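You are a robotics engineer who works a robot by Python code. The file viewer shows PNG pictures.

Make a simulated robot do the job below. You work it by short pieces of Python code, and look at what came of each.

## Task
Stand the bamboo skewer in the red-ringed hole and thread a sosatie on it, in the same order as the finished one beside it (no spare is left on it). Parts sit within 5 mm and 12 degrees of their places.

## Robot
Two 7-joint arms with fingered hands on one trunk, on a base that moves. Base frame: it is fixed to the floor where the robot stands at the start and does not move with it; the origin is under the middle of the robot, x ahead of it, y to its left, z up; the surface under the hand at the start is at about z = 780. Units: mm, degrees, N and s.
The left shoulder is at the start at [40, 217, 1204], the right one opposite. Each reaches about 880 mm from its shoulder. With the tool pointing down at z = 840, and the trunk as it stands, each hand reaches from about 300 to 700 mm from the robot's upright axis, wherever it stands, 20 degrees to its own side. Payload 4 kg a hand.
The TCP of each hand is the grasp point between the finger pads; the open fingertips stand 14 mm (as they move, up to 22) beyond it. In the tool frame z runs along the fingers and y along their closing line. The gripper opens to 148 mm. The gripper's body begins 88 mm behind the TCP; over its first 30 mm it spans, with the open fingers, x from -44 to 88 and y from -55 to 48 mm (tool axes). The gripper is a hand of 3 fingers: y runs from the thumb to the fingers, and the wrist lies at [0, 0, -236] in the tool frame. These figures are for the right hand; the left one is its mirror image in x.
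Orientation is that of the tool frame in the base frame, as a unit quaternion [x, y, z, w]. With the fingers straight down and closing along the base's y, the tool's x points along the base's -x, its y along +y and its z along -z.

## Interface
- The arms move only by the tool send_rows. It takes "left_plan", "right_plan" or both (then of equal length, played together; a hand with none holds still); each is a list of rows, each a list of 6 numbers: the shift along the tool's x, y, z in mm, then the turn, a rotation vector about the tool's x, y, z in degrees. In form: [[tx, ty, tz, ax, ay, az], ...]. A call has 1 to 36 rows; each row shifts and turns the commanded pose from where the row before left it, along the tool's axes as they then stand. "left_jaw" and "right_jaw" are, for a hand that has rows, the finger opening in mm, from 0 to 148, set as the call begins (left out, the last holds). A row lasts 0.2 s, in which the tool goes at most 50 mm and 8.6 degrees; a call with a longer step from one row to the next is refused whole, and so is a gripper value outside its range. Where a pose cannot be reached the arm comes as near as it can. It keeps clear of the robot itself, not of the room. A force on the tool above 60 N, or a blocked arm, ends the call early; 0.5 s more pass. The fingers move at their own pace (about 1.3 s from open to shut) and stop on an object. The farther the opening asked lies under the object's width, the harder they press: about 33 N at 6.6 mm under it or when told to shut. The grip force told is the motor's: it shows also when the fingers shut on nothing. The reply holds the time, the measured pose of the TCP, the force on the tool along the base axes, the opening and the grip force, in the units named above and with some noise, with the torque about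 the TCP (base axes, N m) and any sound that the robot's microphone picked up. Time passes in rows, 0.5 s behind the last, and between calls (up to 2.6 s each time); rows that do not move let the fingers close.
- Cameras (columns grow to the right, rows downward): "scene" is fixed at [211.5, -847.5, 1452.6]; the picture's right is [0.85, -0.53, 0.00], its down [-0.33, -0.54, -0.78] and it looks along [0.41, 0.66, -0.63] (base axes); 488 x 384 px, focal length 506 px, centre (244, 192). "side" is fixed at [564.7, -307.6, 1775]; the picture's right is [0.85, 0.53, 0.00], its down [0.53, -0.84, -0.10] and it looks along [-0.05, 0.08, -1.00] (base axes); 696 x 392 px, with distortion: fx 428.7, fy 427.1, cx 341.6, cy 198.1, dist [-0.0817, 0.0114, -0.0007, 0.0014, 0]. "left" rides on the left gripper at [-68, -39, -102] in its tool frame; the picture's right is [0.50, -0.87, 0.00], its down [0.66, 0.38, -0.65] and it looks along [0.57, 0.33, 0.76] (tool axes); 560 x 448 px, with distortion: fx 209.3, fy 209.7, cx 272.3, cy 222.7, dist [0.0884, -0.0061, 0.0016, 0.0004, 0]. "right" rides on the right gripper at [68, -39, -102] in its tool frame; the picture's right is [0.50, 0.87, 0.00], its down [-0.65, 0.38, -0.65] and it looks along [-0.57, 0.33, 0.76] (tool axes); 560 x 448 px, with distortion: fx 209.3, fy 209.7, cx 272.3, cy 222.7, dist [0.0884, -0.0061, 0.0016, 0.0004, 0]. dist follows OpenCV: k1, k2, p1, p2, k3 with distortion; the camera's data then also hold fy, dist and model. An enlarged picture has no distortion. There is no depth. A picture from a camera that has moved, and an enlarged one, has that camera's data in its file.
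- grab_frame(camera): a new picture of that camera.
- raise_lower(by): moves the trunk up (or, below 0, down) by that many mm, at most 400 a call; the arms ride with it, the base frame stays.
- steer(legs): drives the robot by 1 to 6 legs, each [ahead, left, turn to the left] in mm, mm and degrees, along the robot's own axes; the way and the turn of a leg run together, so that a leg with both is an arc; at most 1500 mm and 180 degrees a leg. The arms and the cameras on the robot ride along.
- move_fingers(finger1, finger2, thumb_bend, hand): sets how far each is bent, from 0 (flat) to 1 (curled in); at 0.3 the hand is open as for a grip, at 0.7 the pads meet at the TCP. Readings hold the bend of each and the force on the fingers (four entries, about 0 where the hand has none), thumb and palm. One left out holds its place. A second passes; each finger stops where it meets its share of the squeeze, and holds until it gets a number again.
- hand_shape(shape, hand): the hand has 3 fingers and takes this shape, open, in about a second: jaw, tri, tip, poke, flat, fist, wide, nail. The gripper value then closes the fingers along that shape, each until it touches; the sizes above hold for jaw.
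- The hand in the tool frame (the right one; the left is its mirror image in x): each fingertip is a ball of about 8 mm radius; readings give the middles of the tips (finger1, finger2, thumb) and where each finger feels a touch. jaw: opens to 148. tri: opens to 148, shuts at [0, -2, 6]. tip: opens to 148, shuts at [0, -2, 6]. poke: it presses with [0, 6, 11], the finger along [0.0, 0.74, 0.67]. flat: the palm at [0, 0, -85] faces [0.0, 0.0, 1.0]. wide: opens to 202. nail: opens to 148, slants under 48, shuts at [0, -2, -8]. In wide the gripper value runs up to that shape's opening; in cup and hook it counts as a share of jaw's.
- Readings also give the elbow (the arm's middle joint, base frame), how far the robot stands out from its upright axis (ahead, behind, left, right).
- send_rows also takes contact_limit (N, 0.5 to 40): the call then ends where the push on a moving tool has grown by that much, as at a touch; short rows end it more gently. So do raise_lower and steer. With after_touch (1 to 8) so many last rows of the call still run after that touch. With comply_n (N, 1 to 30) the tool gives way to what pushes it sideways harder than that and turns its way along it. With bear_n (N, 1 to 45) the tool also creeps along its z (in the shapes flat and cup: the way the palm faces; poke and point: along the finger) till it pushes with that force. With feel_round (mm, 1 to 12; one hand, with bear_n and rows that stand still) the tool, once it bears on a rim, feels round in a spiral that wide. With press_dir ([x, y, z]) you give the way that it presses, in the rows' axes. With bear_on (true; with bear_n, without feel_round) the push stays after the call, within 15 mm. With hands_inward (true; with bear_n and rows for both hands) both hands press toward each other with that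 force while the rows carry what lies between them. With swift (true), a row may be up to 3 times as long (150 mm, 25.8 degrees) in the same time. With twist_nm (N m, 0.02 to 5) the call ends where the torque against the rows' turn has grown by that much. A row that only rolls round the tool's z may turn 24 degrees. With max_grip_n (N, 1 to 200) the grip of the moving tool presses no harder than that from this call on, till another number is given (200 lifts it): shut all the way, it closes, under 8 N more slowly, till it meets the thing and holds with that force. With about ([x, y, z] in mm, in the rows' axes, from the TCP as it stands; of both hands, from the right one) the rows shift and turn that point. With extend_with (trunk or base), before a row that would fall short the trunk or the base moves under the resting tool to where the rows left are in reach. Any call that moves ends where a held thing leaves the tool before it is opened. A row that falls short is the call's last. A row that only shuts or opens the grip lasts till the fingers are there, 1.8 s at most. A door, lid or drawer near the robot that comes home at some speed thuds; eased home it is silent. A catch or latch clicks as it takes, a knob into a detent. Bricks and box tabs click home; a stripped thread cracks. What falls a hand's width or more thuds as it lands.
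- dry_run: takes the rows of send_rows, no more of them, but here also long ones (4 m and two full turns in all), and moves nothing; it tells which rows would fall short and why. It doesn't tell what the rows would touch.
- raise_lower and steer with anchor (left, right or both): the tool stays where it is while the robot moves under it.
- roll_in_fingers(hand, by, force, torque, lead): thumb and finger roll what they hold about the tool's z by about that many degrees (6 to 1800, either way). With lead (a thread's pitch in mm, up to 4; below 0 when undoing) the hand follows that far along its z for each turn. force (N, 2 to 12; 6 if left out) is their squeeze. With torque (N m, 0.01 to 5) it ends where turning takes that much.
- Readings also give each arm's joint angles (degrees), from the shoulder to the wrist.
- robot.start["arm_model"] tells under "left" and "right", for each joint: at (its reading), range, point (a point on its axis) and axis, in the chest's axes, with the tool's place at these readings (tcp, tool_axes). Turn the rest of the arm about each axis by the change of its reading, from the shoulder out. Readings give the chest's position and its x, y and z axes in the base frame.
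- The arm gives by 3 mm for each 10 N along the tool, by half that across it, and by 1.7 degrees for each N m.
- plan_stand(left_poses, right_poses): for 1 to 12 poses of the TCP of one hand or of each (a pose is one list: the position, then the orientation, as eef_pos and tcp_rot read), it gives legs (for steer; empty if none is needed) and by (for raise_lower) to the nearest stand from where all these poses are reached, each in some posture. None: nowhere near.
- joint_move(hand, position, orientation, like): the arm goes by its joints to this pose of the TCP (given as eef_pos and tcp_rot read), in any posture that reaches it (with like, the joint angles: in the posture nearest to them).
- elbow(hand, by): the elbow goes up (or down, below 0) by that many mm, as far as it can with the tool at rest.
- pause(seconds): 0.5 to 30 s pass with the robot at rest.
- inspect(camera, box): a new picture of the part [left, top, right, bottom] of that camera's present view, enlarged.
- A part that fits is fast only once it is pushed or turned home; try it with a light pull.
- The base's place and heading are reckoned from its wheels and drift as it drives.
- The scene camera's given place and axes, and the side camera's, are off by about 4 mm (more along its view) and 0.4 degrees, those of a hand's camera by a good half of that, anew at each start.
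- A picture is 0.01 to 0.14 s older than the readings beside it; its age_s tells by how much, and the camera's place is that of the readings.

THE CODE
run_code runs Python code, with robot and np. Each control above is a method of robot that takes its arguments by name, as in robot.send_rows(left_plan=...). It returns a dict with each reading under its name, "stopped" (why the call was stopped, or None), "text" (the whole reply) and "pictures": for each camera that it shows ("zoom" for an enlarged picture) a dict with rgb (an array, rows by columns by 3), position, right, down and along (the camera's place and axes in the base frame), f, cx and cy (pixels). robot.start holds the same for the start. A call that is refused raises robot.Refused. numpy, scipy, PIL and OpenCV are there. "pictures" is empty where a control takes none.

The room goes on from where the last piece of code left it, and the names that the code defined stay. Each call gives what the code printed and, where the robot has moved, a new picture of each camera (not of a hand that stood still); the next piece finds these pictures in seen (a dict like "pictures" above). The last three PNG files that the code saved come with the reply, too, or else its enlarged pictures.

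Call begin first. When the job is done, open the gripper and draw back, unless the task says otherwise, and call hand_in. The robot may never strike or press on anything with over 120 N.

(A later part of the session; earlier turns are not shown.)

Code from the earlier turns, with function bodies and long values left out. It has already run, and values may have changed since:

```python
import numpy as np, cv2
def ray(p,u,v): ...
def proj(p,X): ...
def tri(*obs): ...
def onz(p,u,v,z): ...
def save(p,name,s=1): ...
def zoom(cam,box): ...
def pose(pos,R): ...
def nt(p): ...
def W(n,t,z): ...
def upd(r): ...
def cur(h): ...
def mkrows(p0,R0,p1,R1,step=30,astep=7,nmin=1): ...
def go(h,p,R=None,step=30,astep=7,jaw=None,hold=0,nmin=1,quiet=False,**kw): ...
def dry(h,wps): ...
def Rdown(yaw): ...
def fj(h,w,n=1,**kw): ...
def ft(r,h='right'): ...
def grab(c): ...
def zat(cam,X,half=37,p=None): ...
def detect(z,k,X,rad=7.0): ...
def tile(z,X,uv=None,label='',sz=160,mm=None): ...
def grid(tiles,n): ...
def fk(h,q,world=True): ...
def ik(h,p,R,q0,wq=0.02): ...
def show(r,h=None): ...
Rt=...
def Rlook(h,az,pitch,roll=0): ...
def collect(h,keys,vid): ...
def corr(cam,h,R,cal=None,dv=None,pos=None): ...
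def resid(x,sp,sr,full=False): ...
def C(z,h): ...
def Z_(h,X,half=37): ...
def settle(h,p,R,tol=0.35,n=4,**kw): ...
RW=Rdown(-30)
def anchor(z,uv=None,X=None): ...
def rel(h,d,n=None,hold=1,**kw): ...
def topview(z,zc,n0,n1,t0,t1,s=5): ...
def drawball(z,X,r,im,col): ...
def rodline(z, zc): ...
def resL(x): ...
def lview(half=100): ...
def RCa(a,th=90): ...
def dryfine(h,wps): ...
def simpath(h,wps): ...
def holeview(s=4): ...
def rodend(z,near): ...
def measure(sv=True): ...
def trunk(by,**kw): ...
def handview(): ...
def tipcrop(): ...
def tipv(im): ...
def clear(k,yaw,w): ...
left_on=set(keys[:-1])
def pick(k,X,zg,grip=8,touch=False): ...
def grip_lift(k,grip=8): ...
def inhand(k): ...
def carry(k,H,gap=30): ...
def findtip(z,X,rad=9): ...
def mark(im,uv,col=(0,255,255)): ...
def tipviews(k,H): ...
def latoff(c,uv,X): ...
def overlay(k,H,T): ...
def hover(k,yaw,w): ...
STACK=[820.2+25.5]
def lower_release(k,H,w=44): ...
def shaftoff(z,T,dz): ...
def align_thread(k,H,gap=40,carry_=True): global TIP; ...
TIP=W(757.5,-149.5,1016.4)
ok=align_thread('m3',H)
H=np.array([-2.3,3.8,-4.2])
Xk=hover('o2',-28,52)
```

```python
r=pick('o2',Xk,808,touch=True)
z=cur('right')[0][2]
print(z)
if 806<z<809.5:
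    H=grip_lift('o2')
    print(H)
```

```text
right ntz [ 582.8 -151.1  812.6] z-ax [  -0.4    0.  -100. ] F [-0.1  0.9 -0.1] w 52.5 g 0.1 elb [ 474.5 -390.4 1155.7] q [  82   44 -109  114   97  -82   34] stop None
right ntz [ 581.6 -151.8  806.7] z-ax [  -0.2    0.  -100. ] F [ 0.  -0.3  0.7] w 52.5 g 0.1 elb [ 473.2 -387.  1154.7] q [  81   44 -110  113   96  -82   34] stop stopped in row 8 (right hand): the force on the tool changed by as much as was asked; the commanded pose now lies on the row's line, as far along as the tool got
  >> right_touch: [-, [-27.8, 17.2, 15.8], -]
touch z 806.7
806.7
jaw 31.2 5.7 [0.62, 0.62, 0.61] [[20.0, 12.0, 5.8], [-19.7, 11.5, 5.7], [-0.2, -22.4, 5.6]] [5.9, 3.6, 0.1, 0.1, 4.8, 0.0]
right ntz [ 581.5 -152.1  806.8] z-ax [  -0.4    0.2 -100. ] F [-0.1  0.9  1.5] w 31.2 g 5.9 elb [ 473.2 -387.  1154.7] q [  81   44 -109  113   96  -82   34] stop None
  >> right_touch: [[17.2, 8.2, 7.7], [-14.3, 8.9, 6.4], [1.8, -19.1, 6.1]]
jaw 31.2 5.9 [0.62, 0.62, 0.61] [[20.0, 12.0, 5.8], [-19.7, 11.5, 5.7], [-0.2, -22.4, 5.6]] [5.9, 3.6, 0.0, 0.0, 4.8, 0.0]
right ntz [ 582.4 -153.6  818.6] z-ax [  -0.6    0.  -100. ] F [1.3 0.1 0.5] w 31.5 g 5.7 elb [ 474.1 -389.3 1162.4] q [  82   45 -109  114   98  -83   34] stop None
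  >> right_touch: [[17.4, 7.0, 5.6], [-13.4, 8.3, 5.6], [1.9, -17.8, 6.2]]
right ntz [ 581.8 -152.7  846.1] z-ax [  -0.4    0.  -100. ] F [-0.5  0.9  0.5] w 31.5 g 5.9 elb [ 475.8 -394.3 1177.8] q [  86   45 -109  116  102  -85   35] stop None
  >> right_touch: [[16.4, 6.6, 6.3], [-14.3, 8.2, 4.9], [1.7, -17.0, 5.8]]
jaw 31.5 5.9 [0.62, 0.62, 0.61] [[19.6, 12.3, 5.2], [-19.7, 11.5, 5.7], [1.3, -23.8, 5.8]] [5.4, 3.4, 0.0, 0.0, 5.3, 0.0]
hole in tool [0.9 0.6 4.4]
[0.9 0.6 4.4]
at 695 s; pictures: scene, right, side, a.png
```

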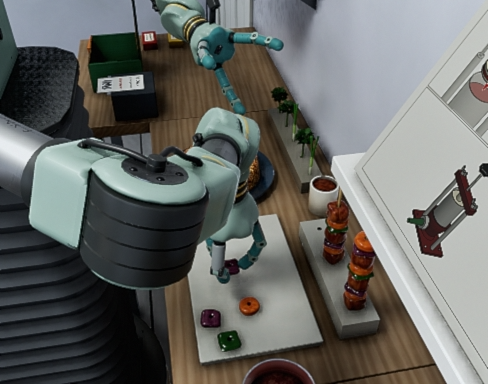

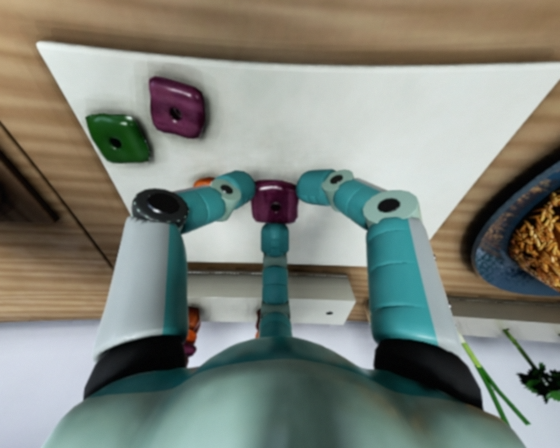

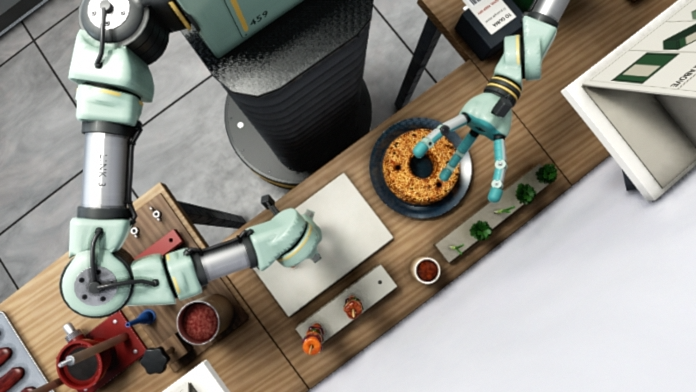

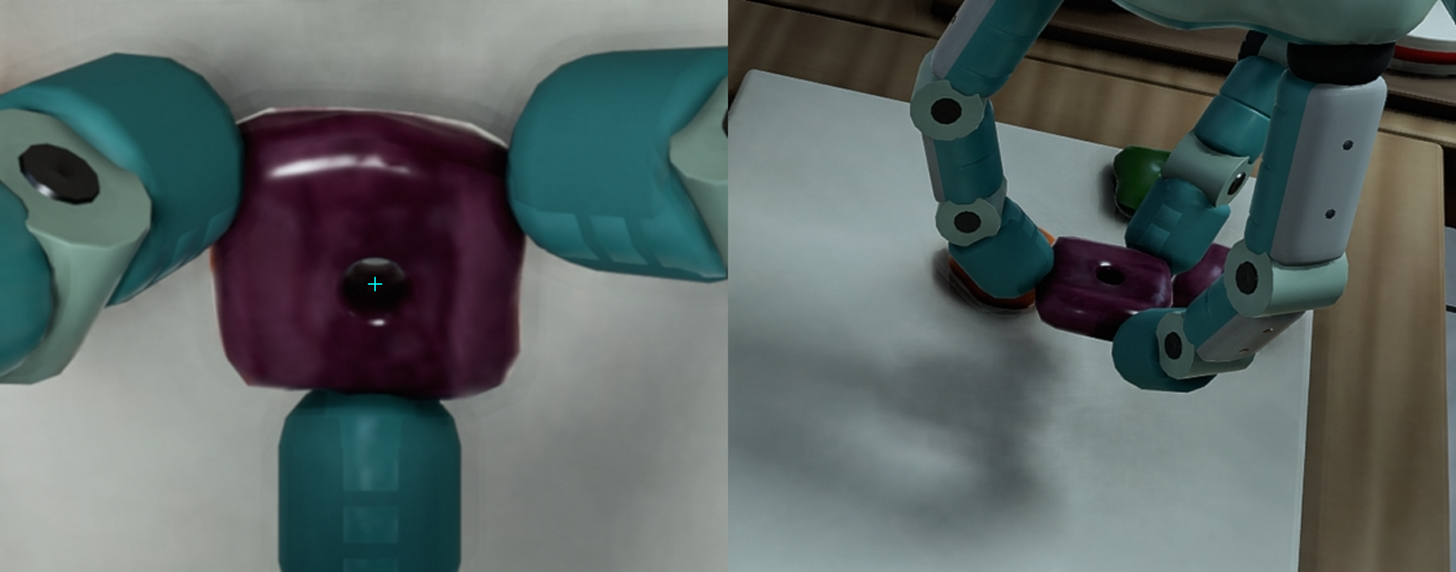

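```python
H[2]-=0.6
ok=align_thread('o2',H)
print(ok)
```

```text
right ntz [ 764.2 -146.7 1071.5] z-ax [   0.4   -0.  -100. ] F [ 0.8 -0.3 -0.3] w 32.2 g 5.8 elb [ 523.7 -299.6 1299.5] q [ 107   28 -104   68  141 -110   14] stop None
  >> right_touch: [[17.5, 6.4, 6.2], [-14.0, 9.6, 5.4], [2.1, -17.8, 5.7]]
jaw 32.2 5.8 [0.62, 0.62, 0.61] [[21.5, 12.1, 5.8], [-19.7, 11.5, 5.7], [0.6, -23.6, 5.2]] [5.9, 2.4, 0.0, 0.0, 5.8, 0.0]
tip [ 758.4 -146.  1016.4] [ 757.1 -146.2 1017.4] [0.8 0.8]
hole [ 765.7 -146.7 1067.7] tool [-1.2  0.8  3.8]
right ntz [ 757.6 -147.4 1036.2] z-ax [   0.4   -0.  -100. ] F [-0.9 -0.6 -0.2] w 31.9 g 6.5 elb [ 525.4 -308.4 1280. ] q [ 104   30 -103   73  137 -106   15] stop None
  >> right_touch: [[17.4, 6.6, 6.3], [-14.8, 8.9, 5.7], [1.7, -18.1, 6.0]]
resid [ 0.5 -0.3  0. ] shaft -5.580307927277378 12.874965440697613
hole rel tip [-0.5  0.3 16. ]
right ntz [ 757.4 -147.1 1024.1] z-ax [   0.4   -0.  -100. ] F [0.3 0.  0. ] w 31.8 g 6.5 elb [ 523.3 -312.1 1270.6] q [ 103   30 -103   74  135 -104   15] stop None
  >> right_touch: [[16.4, 6.7, 6.5], [-13.9, 9.1, 5.6], [2.7, -17.9, 5.3]]
right ntz [ 757.4 -146.  1006.4] z-ax [   0.4   -0.  -100. ] F [-0.1 -0.5  0.4] w 31.8 g 5.8 elb [ 526.7 -311.5 1263.1] q [ 101   30 -103   74  133 -103   14] stop None
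  >> right_touch: [[17.9, 6.7, 5.8], [-14.4, 9.0, 5.6], [2.5, -17.8, 5.5]]
jaw 31.8 5.8 [0.62, 0.62, 0.61] [[20.2, 12.6, 5.8], [-20.1, 10.4, 5.7], [-0.2, -22.5, 5.9]] [6.5, 2.8, 0.0, 0.0, 6.1, 0.0]
hole rel tip [  1.9   1.1 -13.8]
True
at 709 s; pictures: scene, right, side, a.png
```

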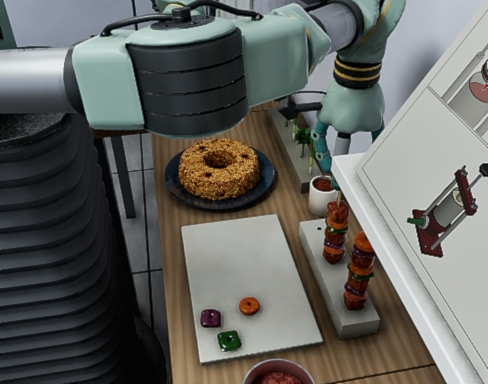

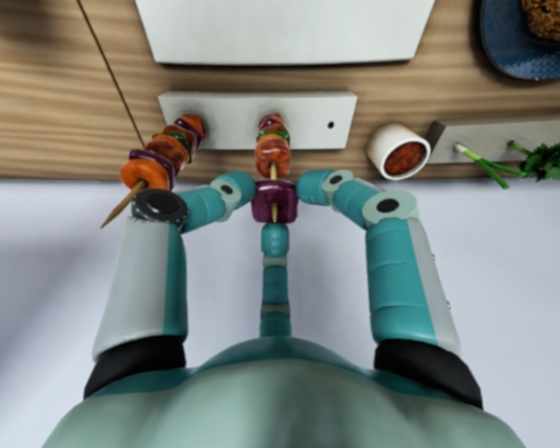

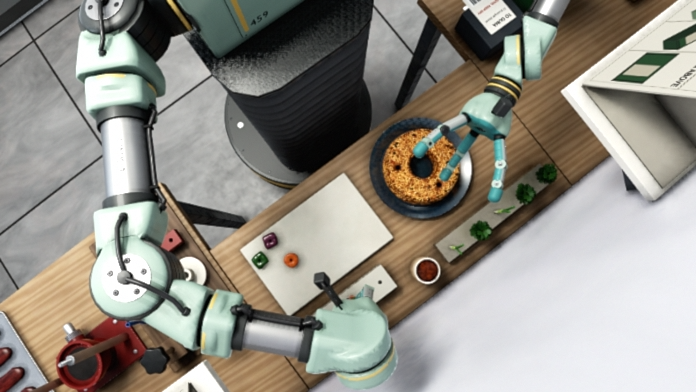

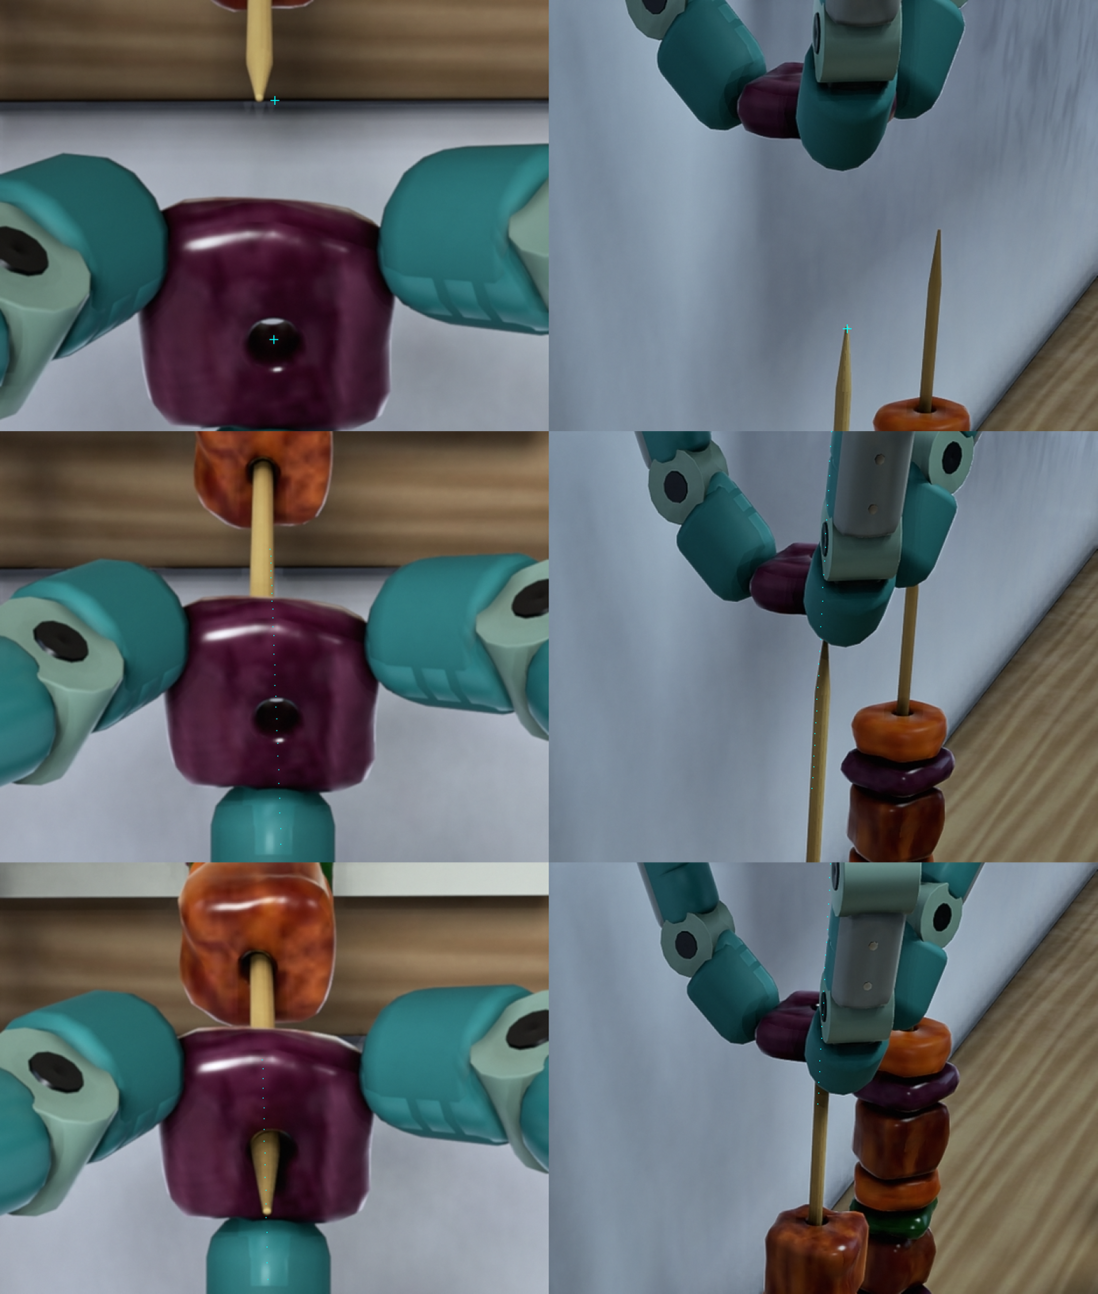

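```python
H=np.array([-1.2,0.8,3.8])
lower_release('o2',H)
print(STACK)
for y in (-45,-30,-15,0,15):
    print(y, clear('a2',y,46))
```

```text
right ntz [ 760.  -148.7  958.7] z-ax [   0.4   -0.  -100. ] F [-0.5 -0.1  0. ] w 31.7 g 5.4 elb [ 528.5 -308.2 1233. ] q [  95   30 -102   73  127  -98   12] stop None
  >> right_touch: [[16.6, 6.3, 6.5], [-13.6, 7.7, 6.0], [1.3, -17.9, 6.0]]
gap left 0.900000000000091
right ntz [ 760.  -148.8  958.8] z-ax [   0.4   -0.  -100. ] F [0.1 0.  0.3] w 44.2 g 0.0 elb [ 528.5 -308.2 1233. ] q [  95   30 -102   73  127  -98   12] stop None
jaw 44.2 0.0 [0.58, 0.58, 0.58] [[25.7, 15.0, 5.4], [-25.9, 15.4, 6.1], [0.5, -30.0, 6.3]] [0.0, 0.0, 0.0, 0.1, 0.0, 0.0]
right ntz [ 760.4 -149.7 1052. ] z-ax [  -0.8    0.1 -100. ] F [-0.  -0.8  0.1] w 44.2 g 0.0 elb [ 523.1 -304.7 1285. ] q [ 105   29 -102   70  139 -109   15] stop None
[955.2]
-45 4.5766950144234215
-30 2.9386850268514486
-15 8.424180837022394
0 13.046262453768339
15 3.86192129071647
at 719 s; pictures: scene, right, side, c.png
```

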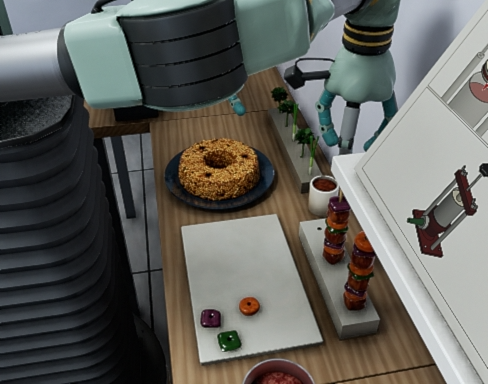

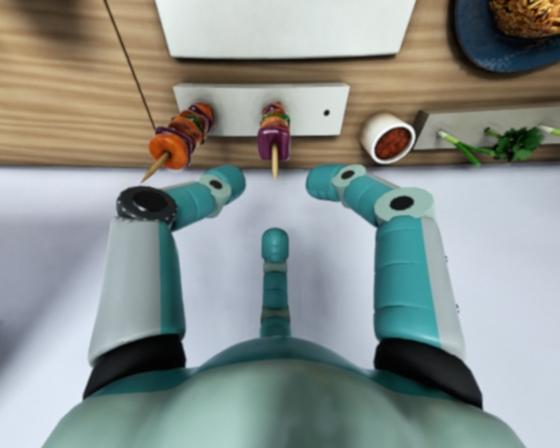

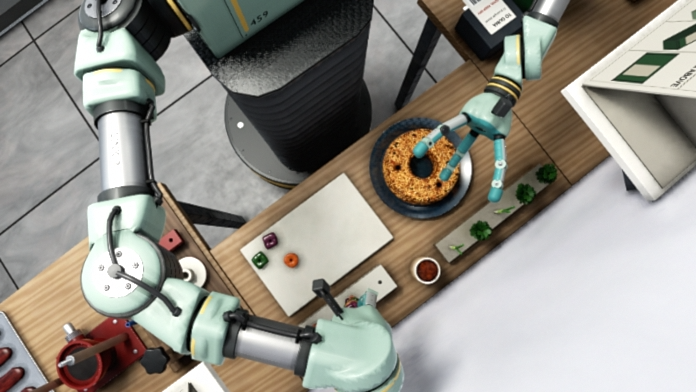

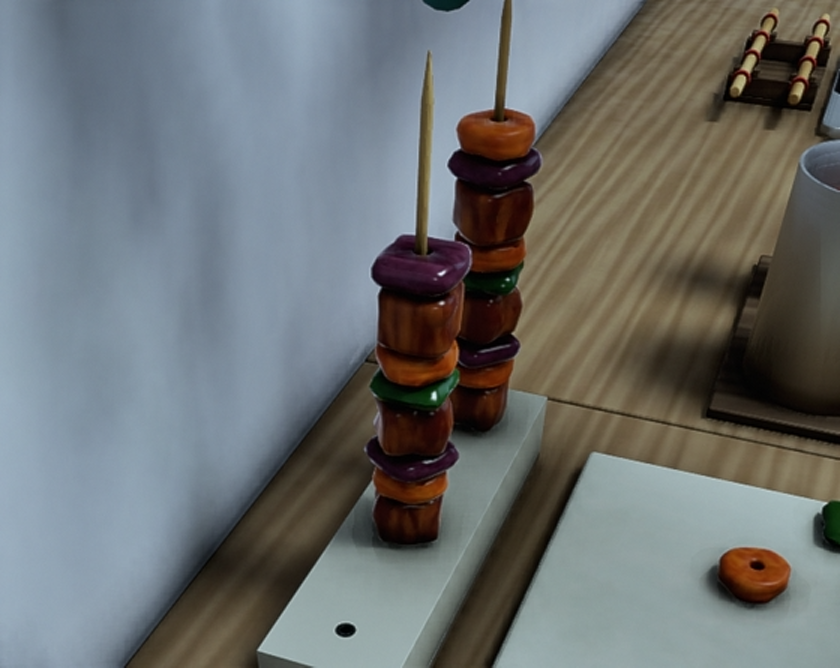

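```python
Xk=hover('a2',0,46)
print(nt(Xk))
```

```text
right ntz [ 605.7 -203.2  843.1] z-ax [  -0.     0.2 -100. ] F [-1.1 -0.1  0.3] w 45.8 g 0.0 elb [ 439.2 -423.9 1156.7] q [ 79  52 -98 110 104 -91  -3] stop None
a2 hole [ 604.2 -205.   803.3] shift [-1.1 -0.8  0. ]
[ 604.2 -205.   803.3]
at 725 s; pictures: scene, right, side, b.png
```

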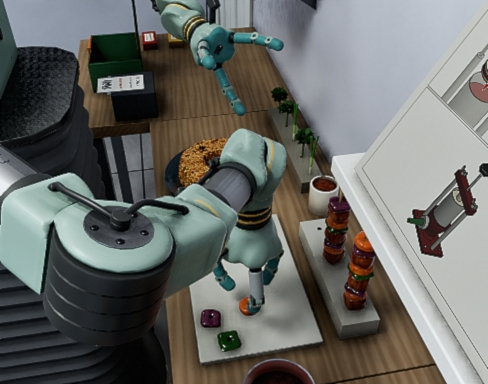

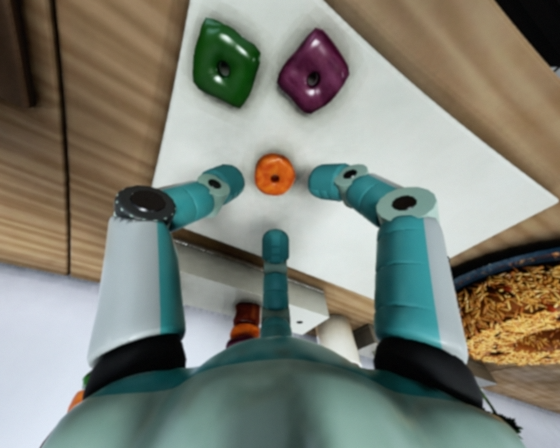

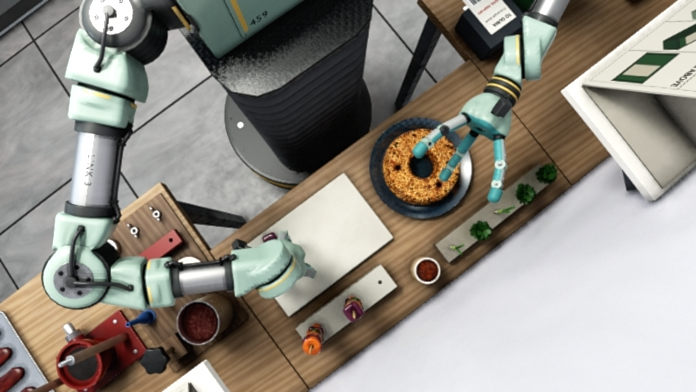

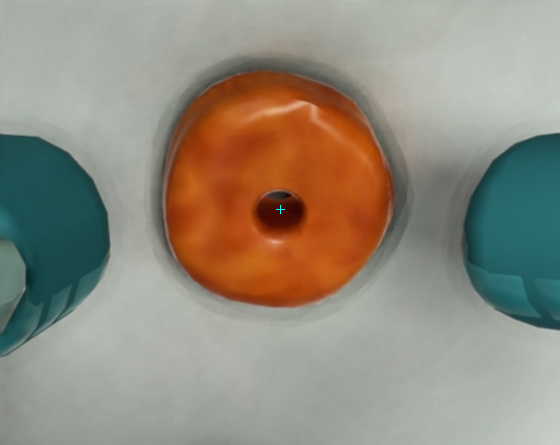

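```python
r=pick('a2',Xk,808,touch=True)
z=cur('right')[0][2]
print(z)
if 806<z<809.5:
    H=grip_lift('a2')
    print(H)
```

```text
right ntz [ 604.8 -206.5  811.3] z-ax [  -0.     0.2 -100. ] F [-0.  -0.4  0.8] w 45.8 g 0.0 elb [ 442.5 -418.1 1134.9] q [ 75  51 -98 108 100 -88  -5] stop None
right ntz [ 605.5 -204.6  805.7] z-ax [   0.    0. -100.] F [-0.2 -0.4  0.5] w 46.3 g 0.1 elb [ 440.7 -419.7 1133.1] q [ 74  51 -98 107  99 -87  -6] stop stopped in row 8 (right hand): the force on the tool changed by as much as was asked; the commanded pose now lies on the row's line, as far along as the tool got
  >> right_touch: [-, [-26.4, 13.8, 14.5], [0.1, -34.2, 14.8]]
touch z 805.7
805.7
at 729 s; pictures: scene, right, side
```

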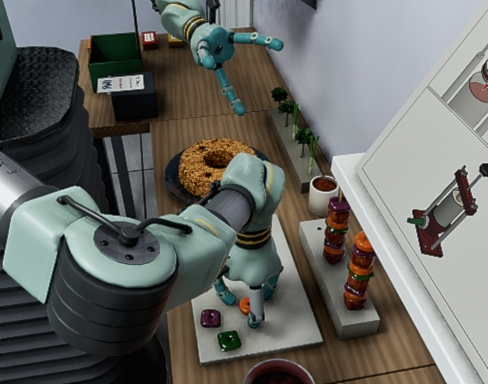

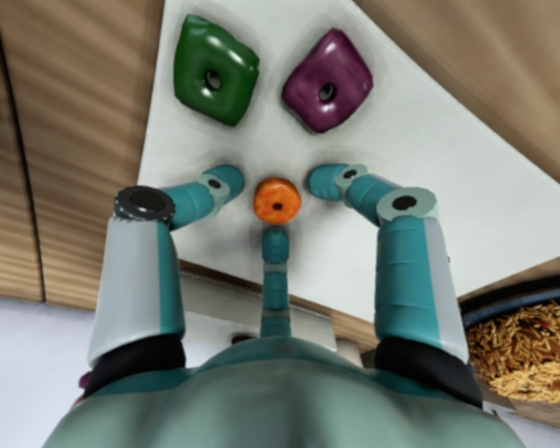

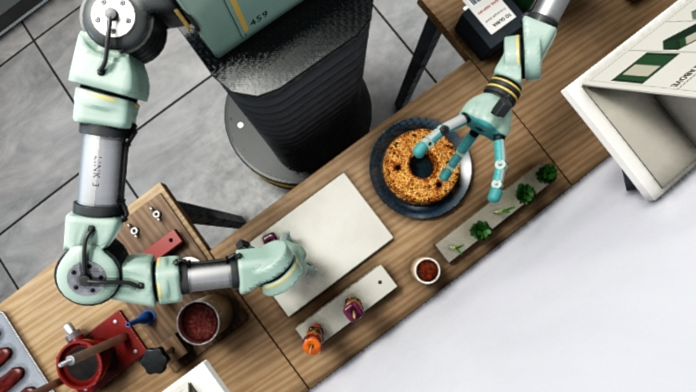

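```python
H=grip_lift('a2')
print(H)
```

```text
jaw 29.8 8.1 [0.62, 0.63, 0.62] [[19.8, 11.2, 5.7], [-18.7, 11.1, 5.3], [0.5, -21.1, 4.9]] [6.6, 6.4, 0.0, 0.0, 6.4, 0.0]
right ntz [ 605.  -204.8  806.8] z-ax [  -0.     0.2 -100. ] F [-0.6  0.7 -0.3] w 29.8 g 8.0 elb [ 440.7 -419.7 1133.1] q [ 74  51 -98 107  99 -87  -6] stop None
  >> right_touch: [[14.5, 7.3, 4.7], [-15.5, 7.6, 4.5], [-0.9, -16.2, 5.0]]
jaw 29.8 8.0 [0.62, 0.63, 0.62] [[19.8, 11.2, 5.7], [-18.7, 11.1, 5.3], [0.5, -21.1, 4.9]] [6.7, 6.4, 0.0, 0.1, 6.4, 0.0]
right ntz [ 604.9 -204.4  819.4] z-ax [   0.    0. -100.] F [ 0.2  0.8 -0.2] w 29.9 g 8.1 elb [ 441.9 -419.5 1138.1] q [ 76  51 -98 108 100 -88  -5] stop None
  >> right_touch: [[14.3, 8.0, 4.9], [-15.0, 7.3, 5.0], [-1.2, -15.3, 5.3]]
right ntz [ 605.1 -205.3  847.2] z-ax [  -0.     0.2 -100. ] F [0.4 0.3 0.7] w 29.9 g 8.0 elb [ 438.1 -423.2 1155.2] q [ 79  52 -98 111 104 -91  -3] stop None
  >> right_touch: [[14.5, 8.4, 5.0], [-14.6, 7.1, 4.1], [-0.4, -15.7, 5.2]]
jaw 29.9 8.0 [0.63, 0.63, 0.62] [[19.0, 11.2, 5.1], [-18.7, 11.1, 5.3], [0.5, -21.1, 4.9]] [6.9, 7.0, 0.0, 0.0, 7.2, 0.1]
hole in tool [-0.3  0.5  3.5]
[-0.3  0.5  3.5]
at 734 s; pictures: scene, right, side, a.png
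```

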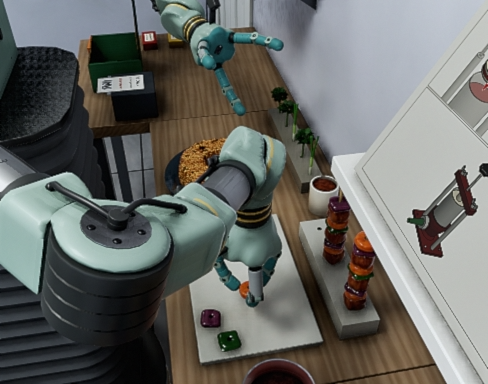

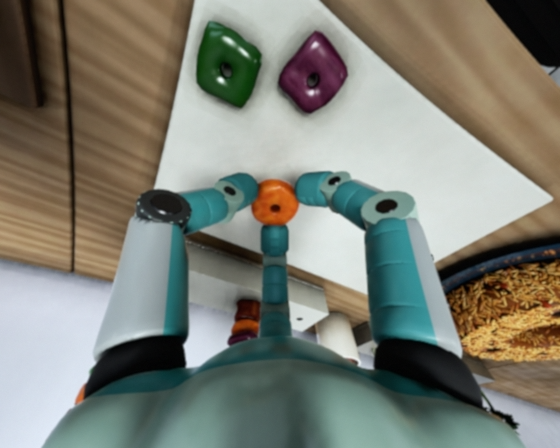

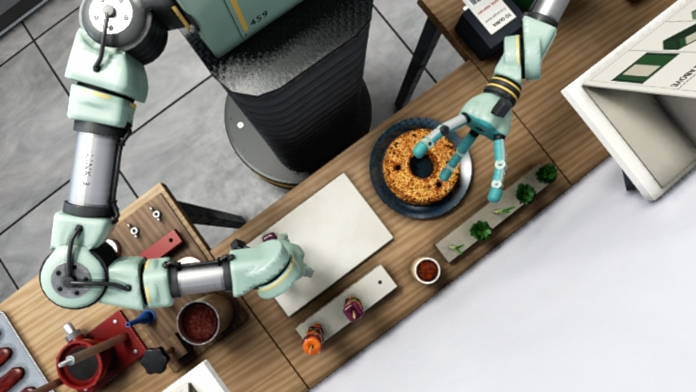

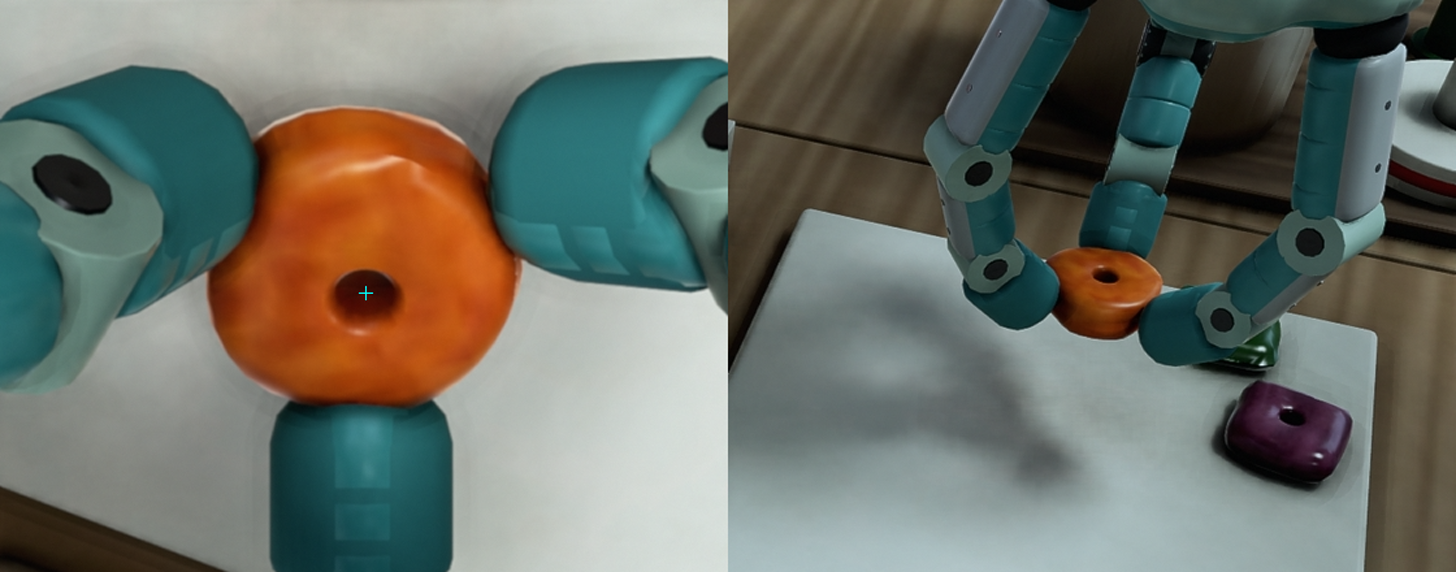

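```python
H[2]-=0.6
ok=align_thread('a2',H)
print(ok)
```

```text
right ntz [ 758.8 -146.9 1069.7] z-ax [  -0.2   -0.2 -100. ] F [-0.6  0.2 -0.4] w 30.5 g 8.2 elb [ 519.4 -304.  1292.3] q [ 106   29 -101   71  140 -112   17] stop None
  >> right_touch: [[12.9, 8.5, 5.4], [-15.3, 6.6, 4.5], [-1.8, -15.7, 5.3]]
jaw 30.5 8.2 [0.63, 0.63, 0.62] [[18.1, 11.2, 5.3], [-20.0, 10.0, 4.7], [0.5, -21.1, 4.9]] [6.5, 7.3, 0.0, 0.0, 7.5, 0.0]
tip [ 759.5 -147.5 1016.4] [ 758.8 -147.5 1016.9] [0.3 0.3]
hole [ 760.  -146.7 1066.8] tool [-1.   0.9  2.9]
right ntz [ 758.1 -148.7 1036.2] z-ax [   0.    0. -100.] F [ 0.3 -0.3 -0.4] w 29.1 g 6.5 elb [ 525.7 -312.7 1272.8] q [ 103   30 -101   73  136 -108   16] stop None
  >> right_touch: [[14.2, 7.4, 5.2], [-14.6, 6.4, 6.4], [-1.1, -16.0, 6.9]]
resid [-0.5  0.4  0. ] shaft -5.045515034287984 13.784251125828892
hole rel tip [ 0.5 -0.4 16.9]
right ntz [ 756.2 -148.5 1023.2] z-ax [   0.2   -0.  -100. ] F [ 0.2  0.6 -0.5] w 29.2 g 7.0 elb [ 524.4 -313.3 1264.7] q [ 101   30 -100   73  134 -107   16] stop None
  >> right_touch: [[14.6, 8.4, 4.6], [-15.4, 6.5, 5.3], [-1.8, -15.8, 6.5]]
right ntz [ 758.8 -149.  1006.7] z-ax [   0.2   -0.  -100. ] F [0.6 0.7 0.3] w 30.7 g 7.7 elb [ 524.1 -310.3 1255.4] q [  99   30 -100   74  132 -105   15] stop None
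  >> right_touch: [[14.1, 8.3, 5.0], [-15.3, 7.3, 5.3], [-0.5, -16.0, 4.1]]
jaw 30.7 7.7 [0.63, 0.63, 0.62] [[18.7, 10.8, 5.3], [-18.8, 11.0, 4.8], [-0.2, -21.6, 4.8]] [5.8, 6.8, 0.0, 0.0, 7.1, 0.0]
hole rel tip [  2.4  -0.9 -12.6]
True
at 749 s; pictures: scene, right, side, a.png
```

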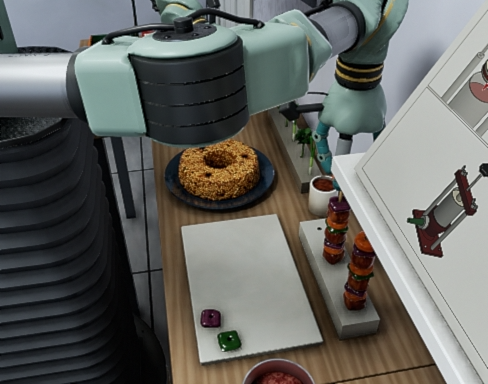

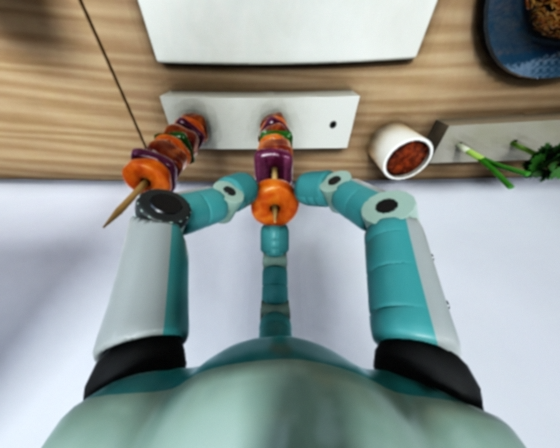

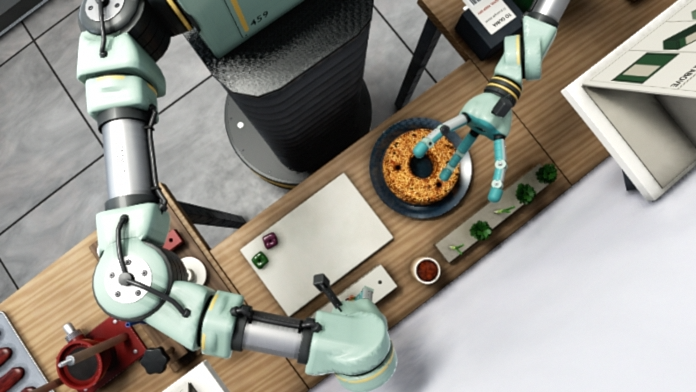

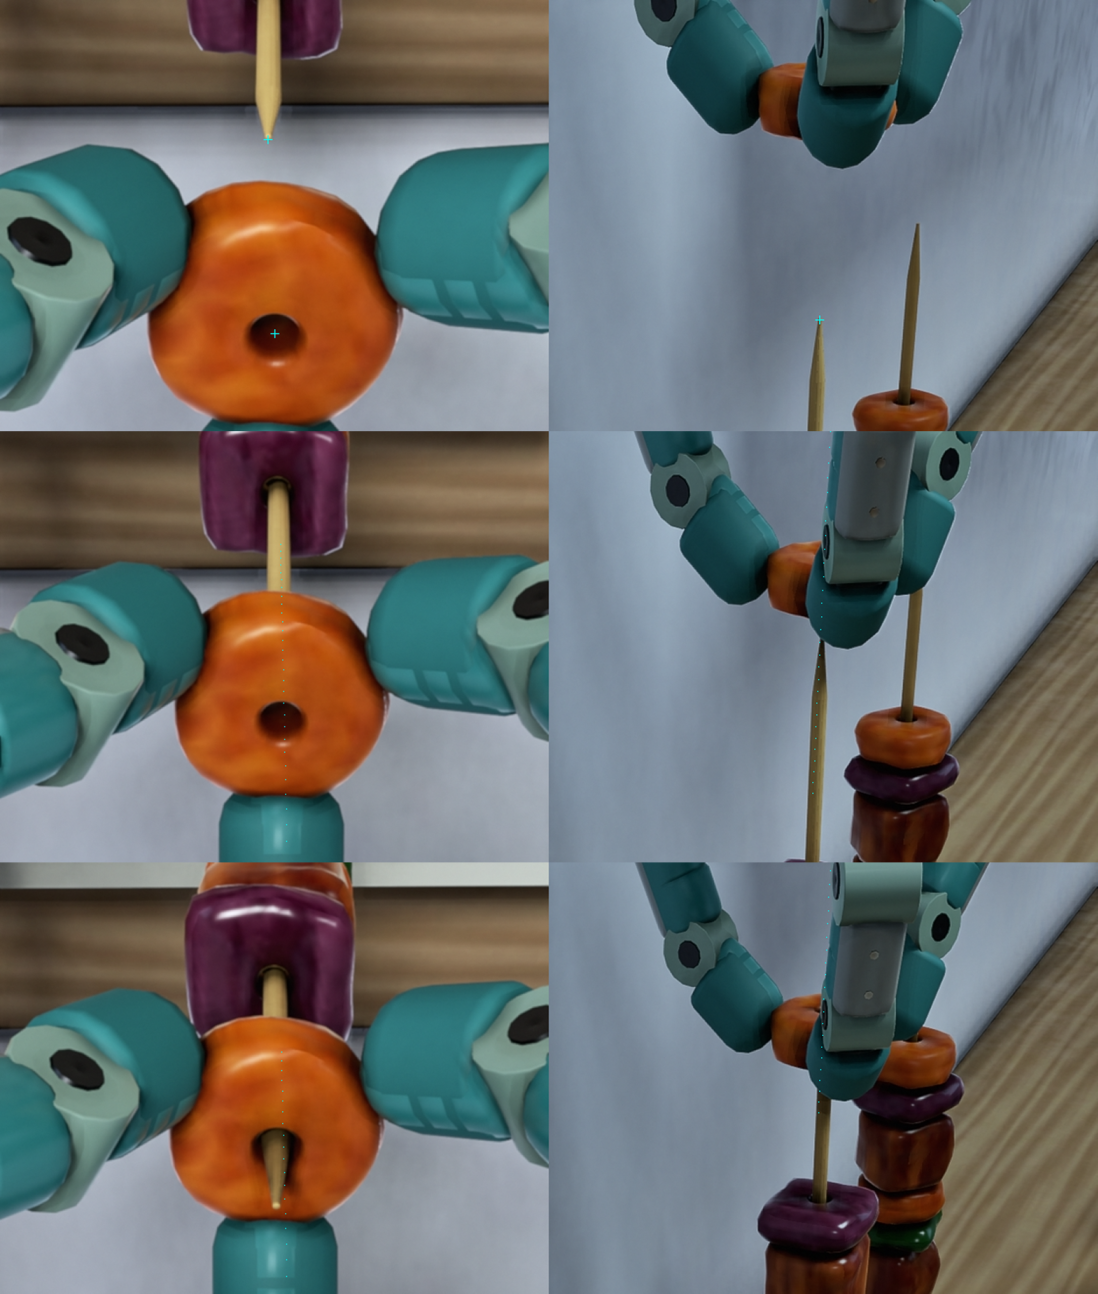

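```python
H=np.array([-1.0,0.9,2.9])
lower_release('a2',H)
print(STACK)
```

```text
right ntz [ 759.8 -145.9  966.2] z-ax [  -0.    -0.2 -100. ] F [-0.5  0.   0.3] w 30.7 g 8.1 elb [ 531.3 -310.6 1231.8] q [  95   30 -100   74  128 -101   14] stop None
  >> right_touch: [[14.7, 7.8, 6.1], [-15.4, 7.3, 5.0], [-0.5, -15.7, 4.8]]
gap left -3.099999999999909
right ntz [ 759.8 -145.8  966.4] z-ax [   0.    0. -100.] F [ 0.3 -0.3  0.7] w 44.4 g 0.0 elb [ 531.3 -310.6 1231.8] q [  95   30 -100   74  128 -101   14] stop None
jaw 44.4 0.0 [0.59, 0.59, 0.58] [[25.4, 14.6, 5.1], [-25.3, 14.5, 5.7], [-0.3, -30.8, 6.3]] [0.1, 0.0, 0.0, 0.1, 0.0, 0.1]
right ntz [ 760.3 -147.1 1053.3] z-ax [  -0.4    0.  -100. ] F [ 0.4  0.3 -0.4] w 44.4 g 0.1 elb [ 523.1 -306.2 1283.1] q [ 104   29 -100   71  138 -111   16] stop None
[967.7]
at 758 s; pictures: scene, right, side, c.png
```

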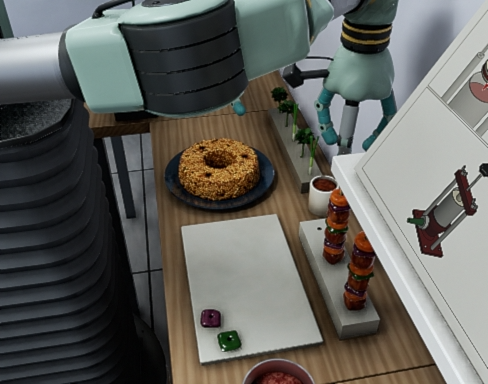

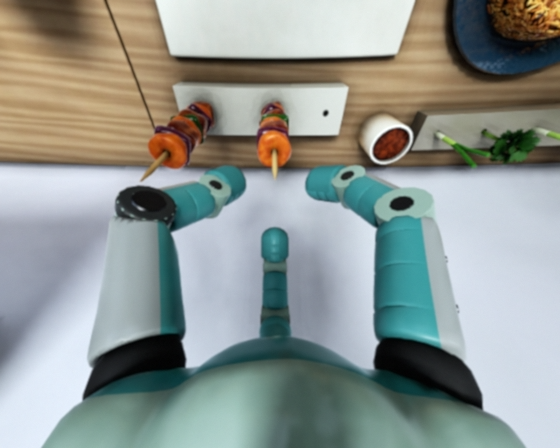

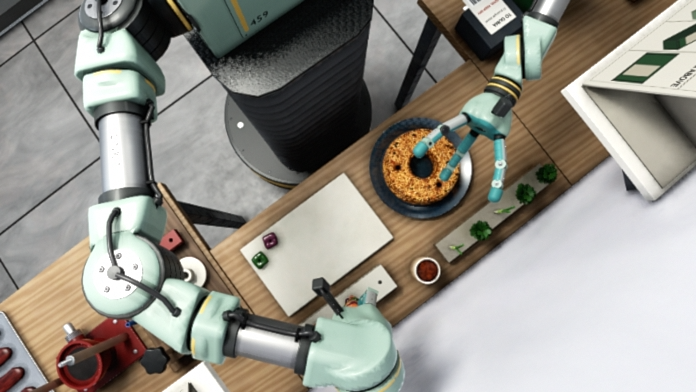

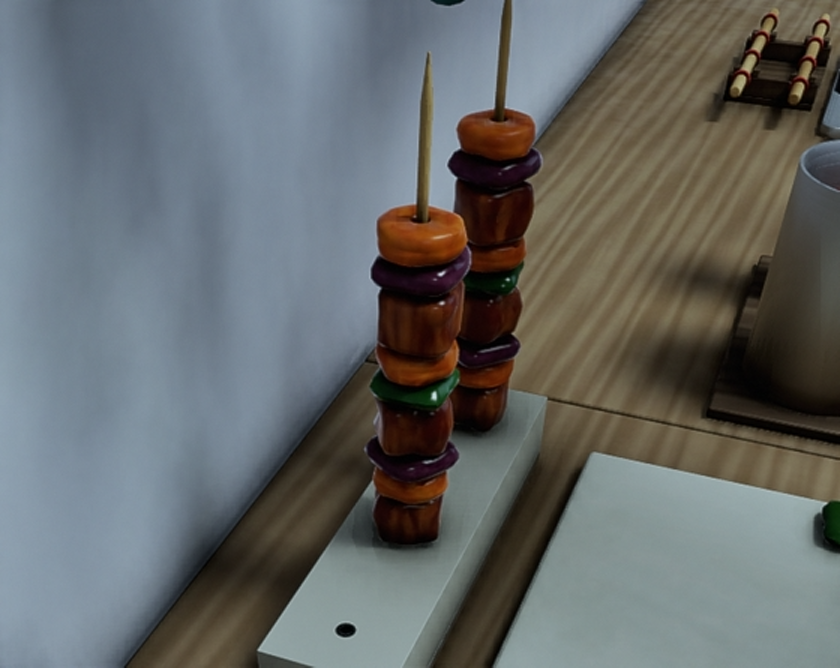

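```python
r=go('right',W(570,-190,1055),RW)
from scipy.spatial.transform import Rotation as Rr
ax=W(0,1,0)-W(0,0,0); ax=ax/np.linalg.norm(ax)
Rt=Rr.from_rotvec(-ax*np.radians(25)).as_matrix()@RW
print('z axis after tilt', Rt[:,2], 'n dir', W(1,0,0)-W(0,0,0))
z=robot.inspect(camera='scene',box=[290,170,410,345])
z2=robot.inspect(camera='side',box=[230,210,420,370])
```

```text
right ntz [ 569.4 -191.2 1053.4] z-ax [   0.8   -0.3 -100. ] F [-0.2 -0.5  0.3] w 44.9 g 0.0 elb [ 417.7 -431.  1296.7] q [ 114   54 -104  121  137 -106   39] stop None
Traceback (most recent call last):
  File "code103", line 4, in <module>
    Rt=Rr.from_rotvec(-ax*np.radians(25)).as_matrix()@RW
       ~~~~~~~~~~~~~~~~~~~~~~~~~~~~~~~~~~~~~~~~~~~~~~^~~
ValueError: matmul: Input operand 1 does not have enough dimensions (has 0, gufunc core with signature (n?,k),(k,m?)->(n?,m?) requires 1)
at 760 s; pictures: scene, right, side
```

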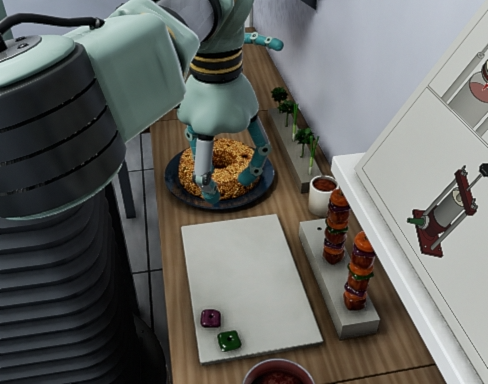

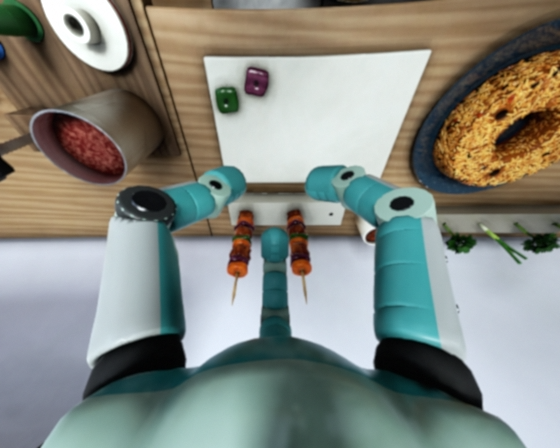

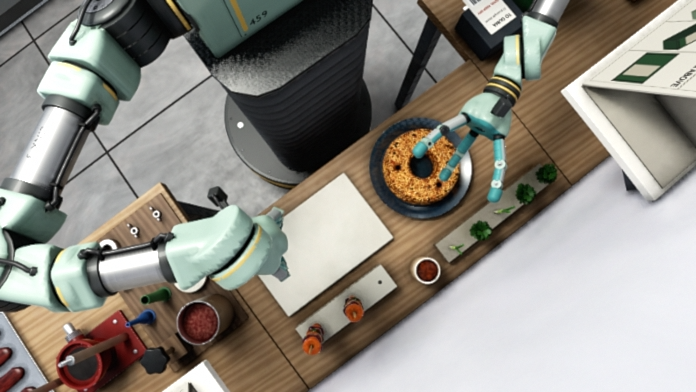

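```python
r=robot.send_rows(right_plan=[[0,0,0,0,0,0]]*7,right_jaw=110)
r=robot.pause(seconds=2)
from PIL import Image
z=robot.inspect(camera='right',box=[205,190,335,315])
Image.fromarray(np.ascontiguousarray(z['pictures']['zoom']['rgb'][::-1,::-1])).save('a.png')
z=robot.inspect(camera='scene',box=[280,170,410,345])
Image.fromarray(z['pictures']['zoom']['rgb']).save('b.png')
print(nt(cur('right')[0]), nt(cur('left')[0]))
```

```text
[ 569.4 -191.2 1053.4] [ 659.1  139.7 1034.8]
at 764 s; pictures: scene, right, side, a.png, b.png
```

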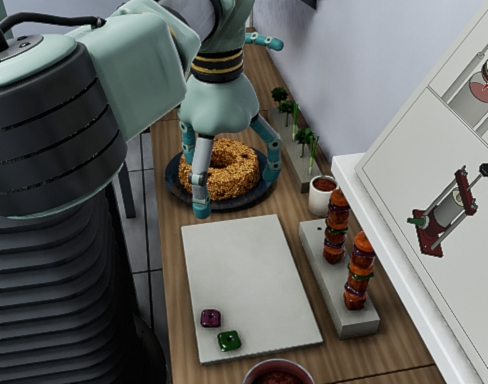

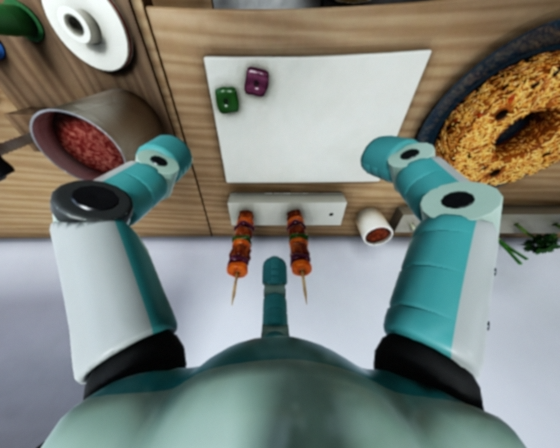

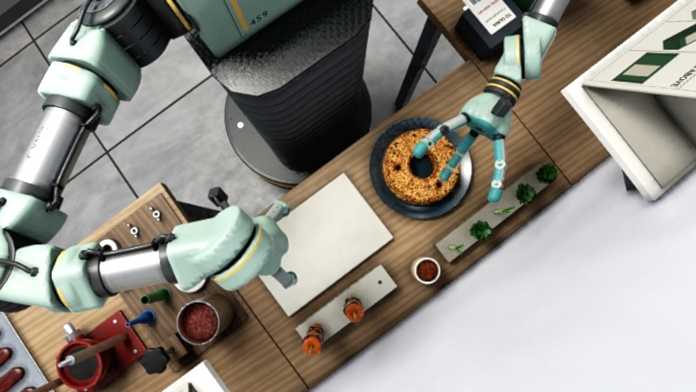

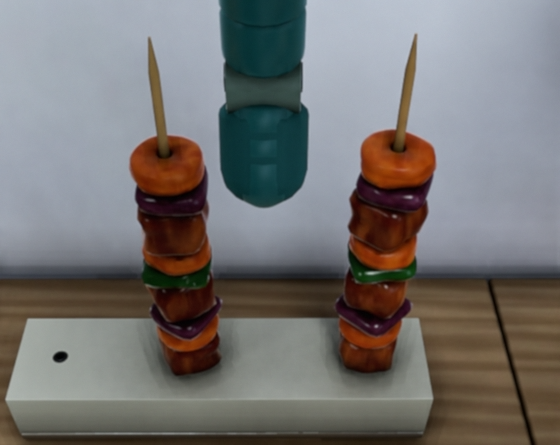

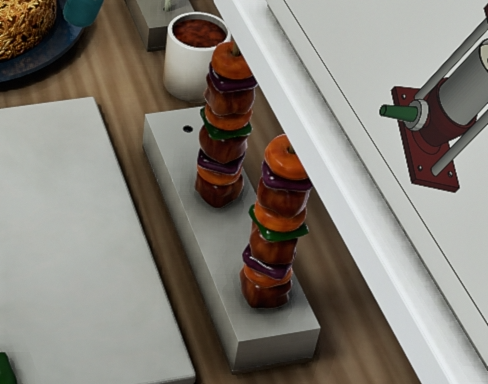

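Request:
hand_in()

```text
Handed in.
```

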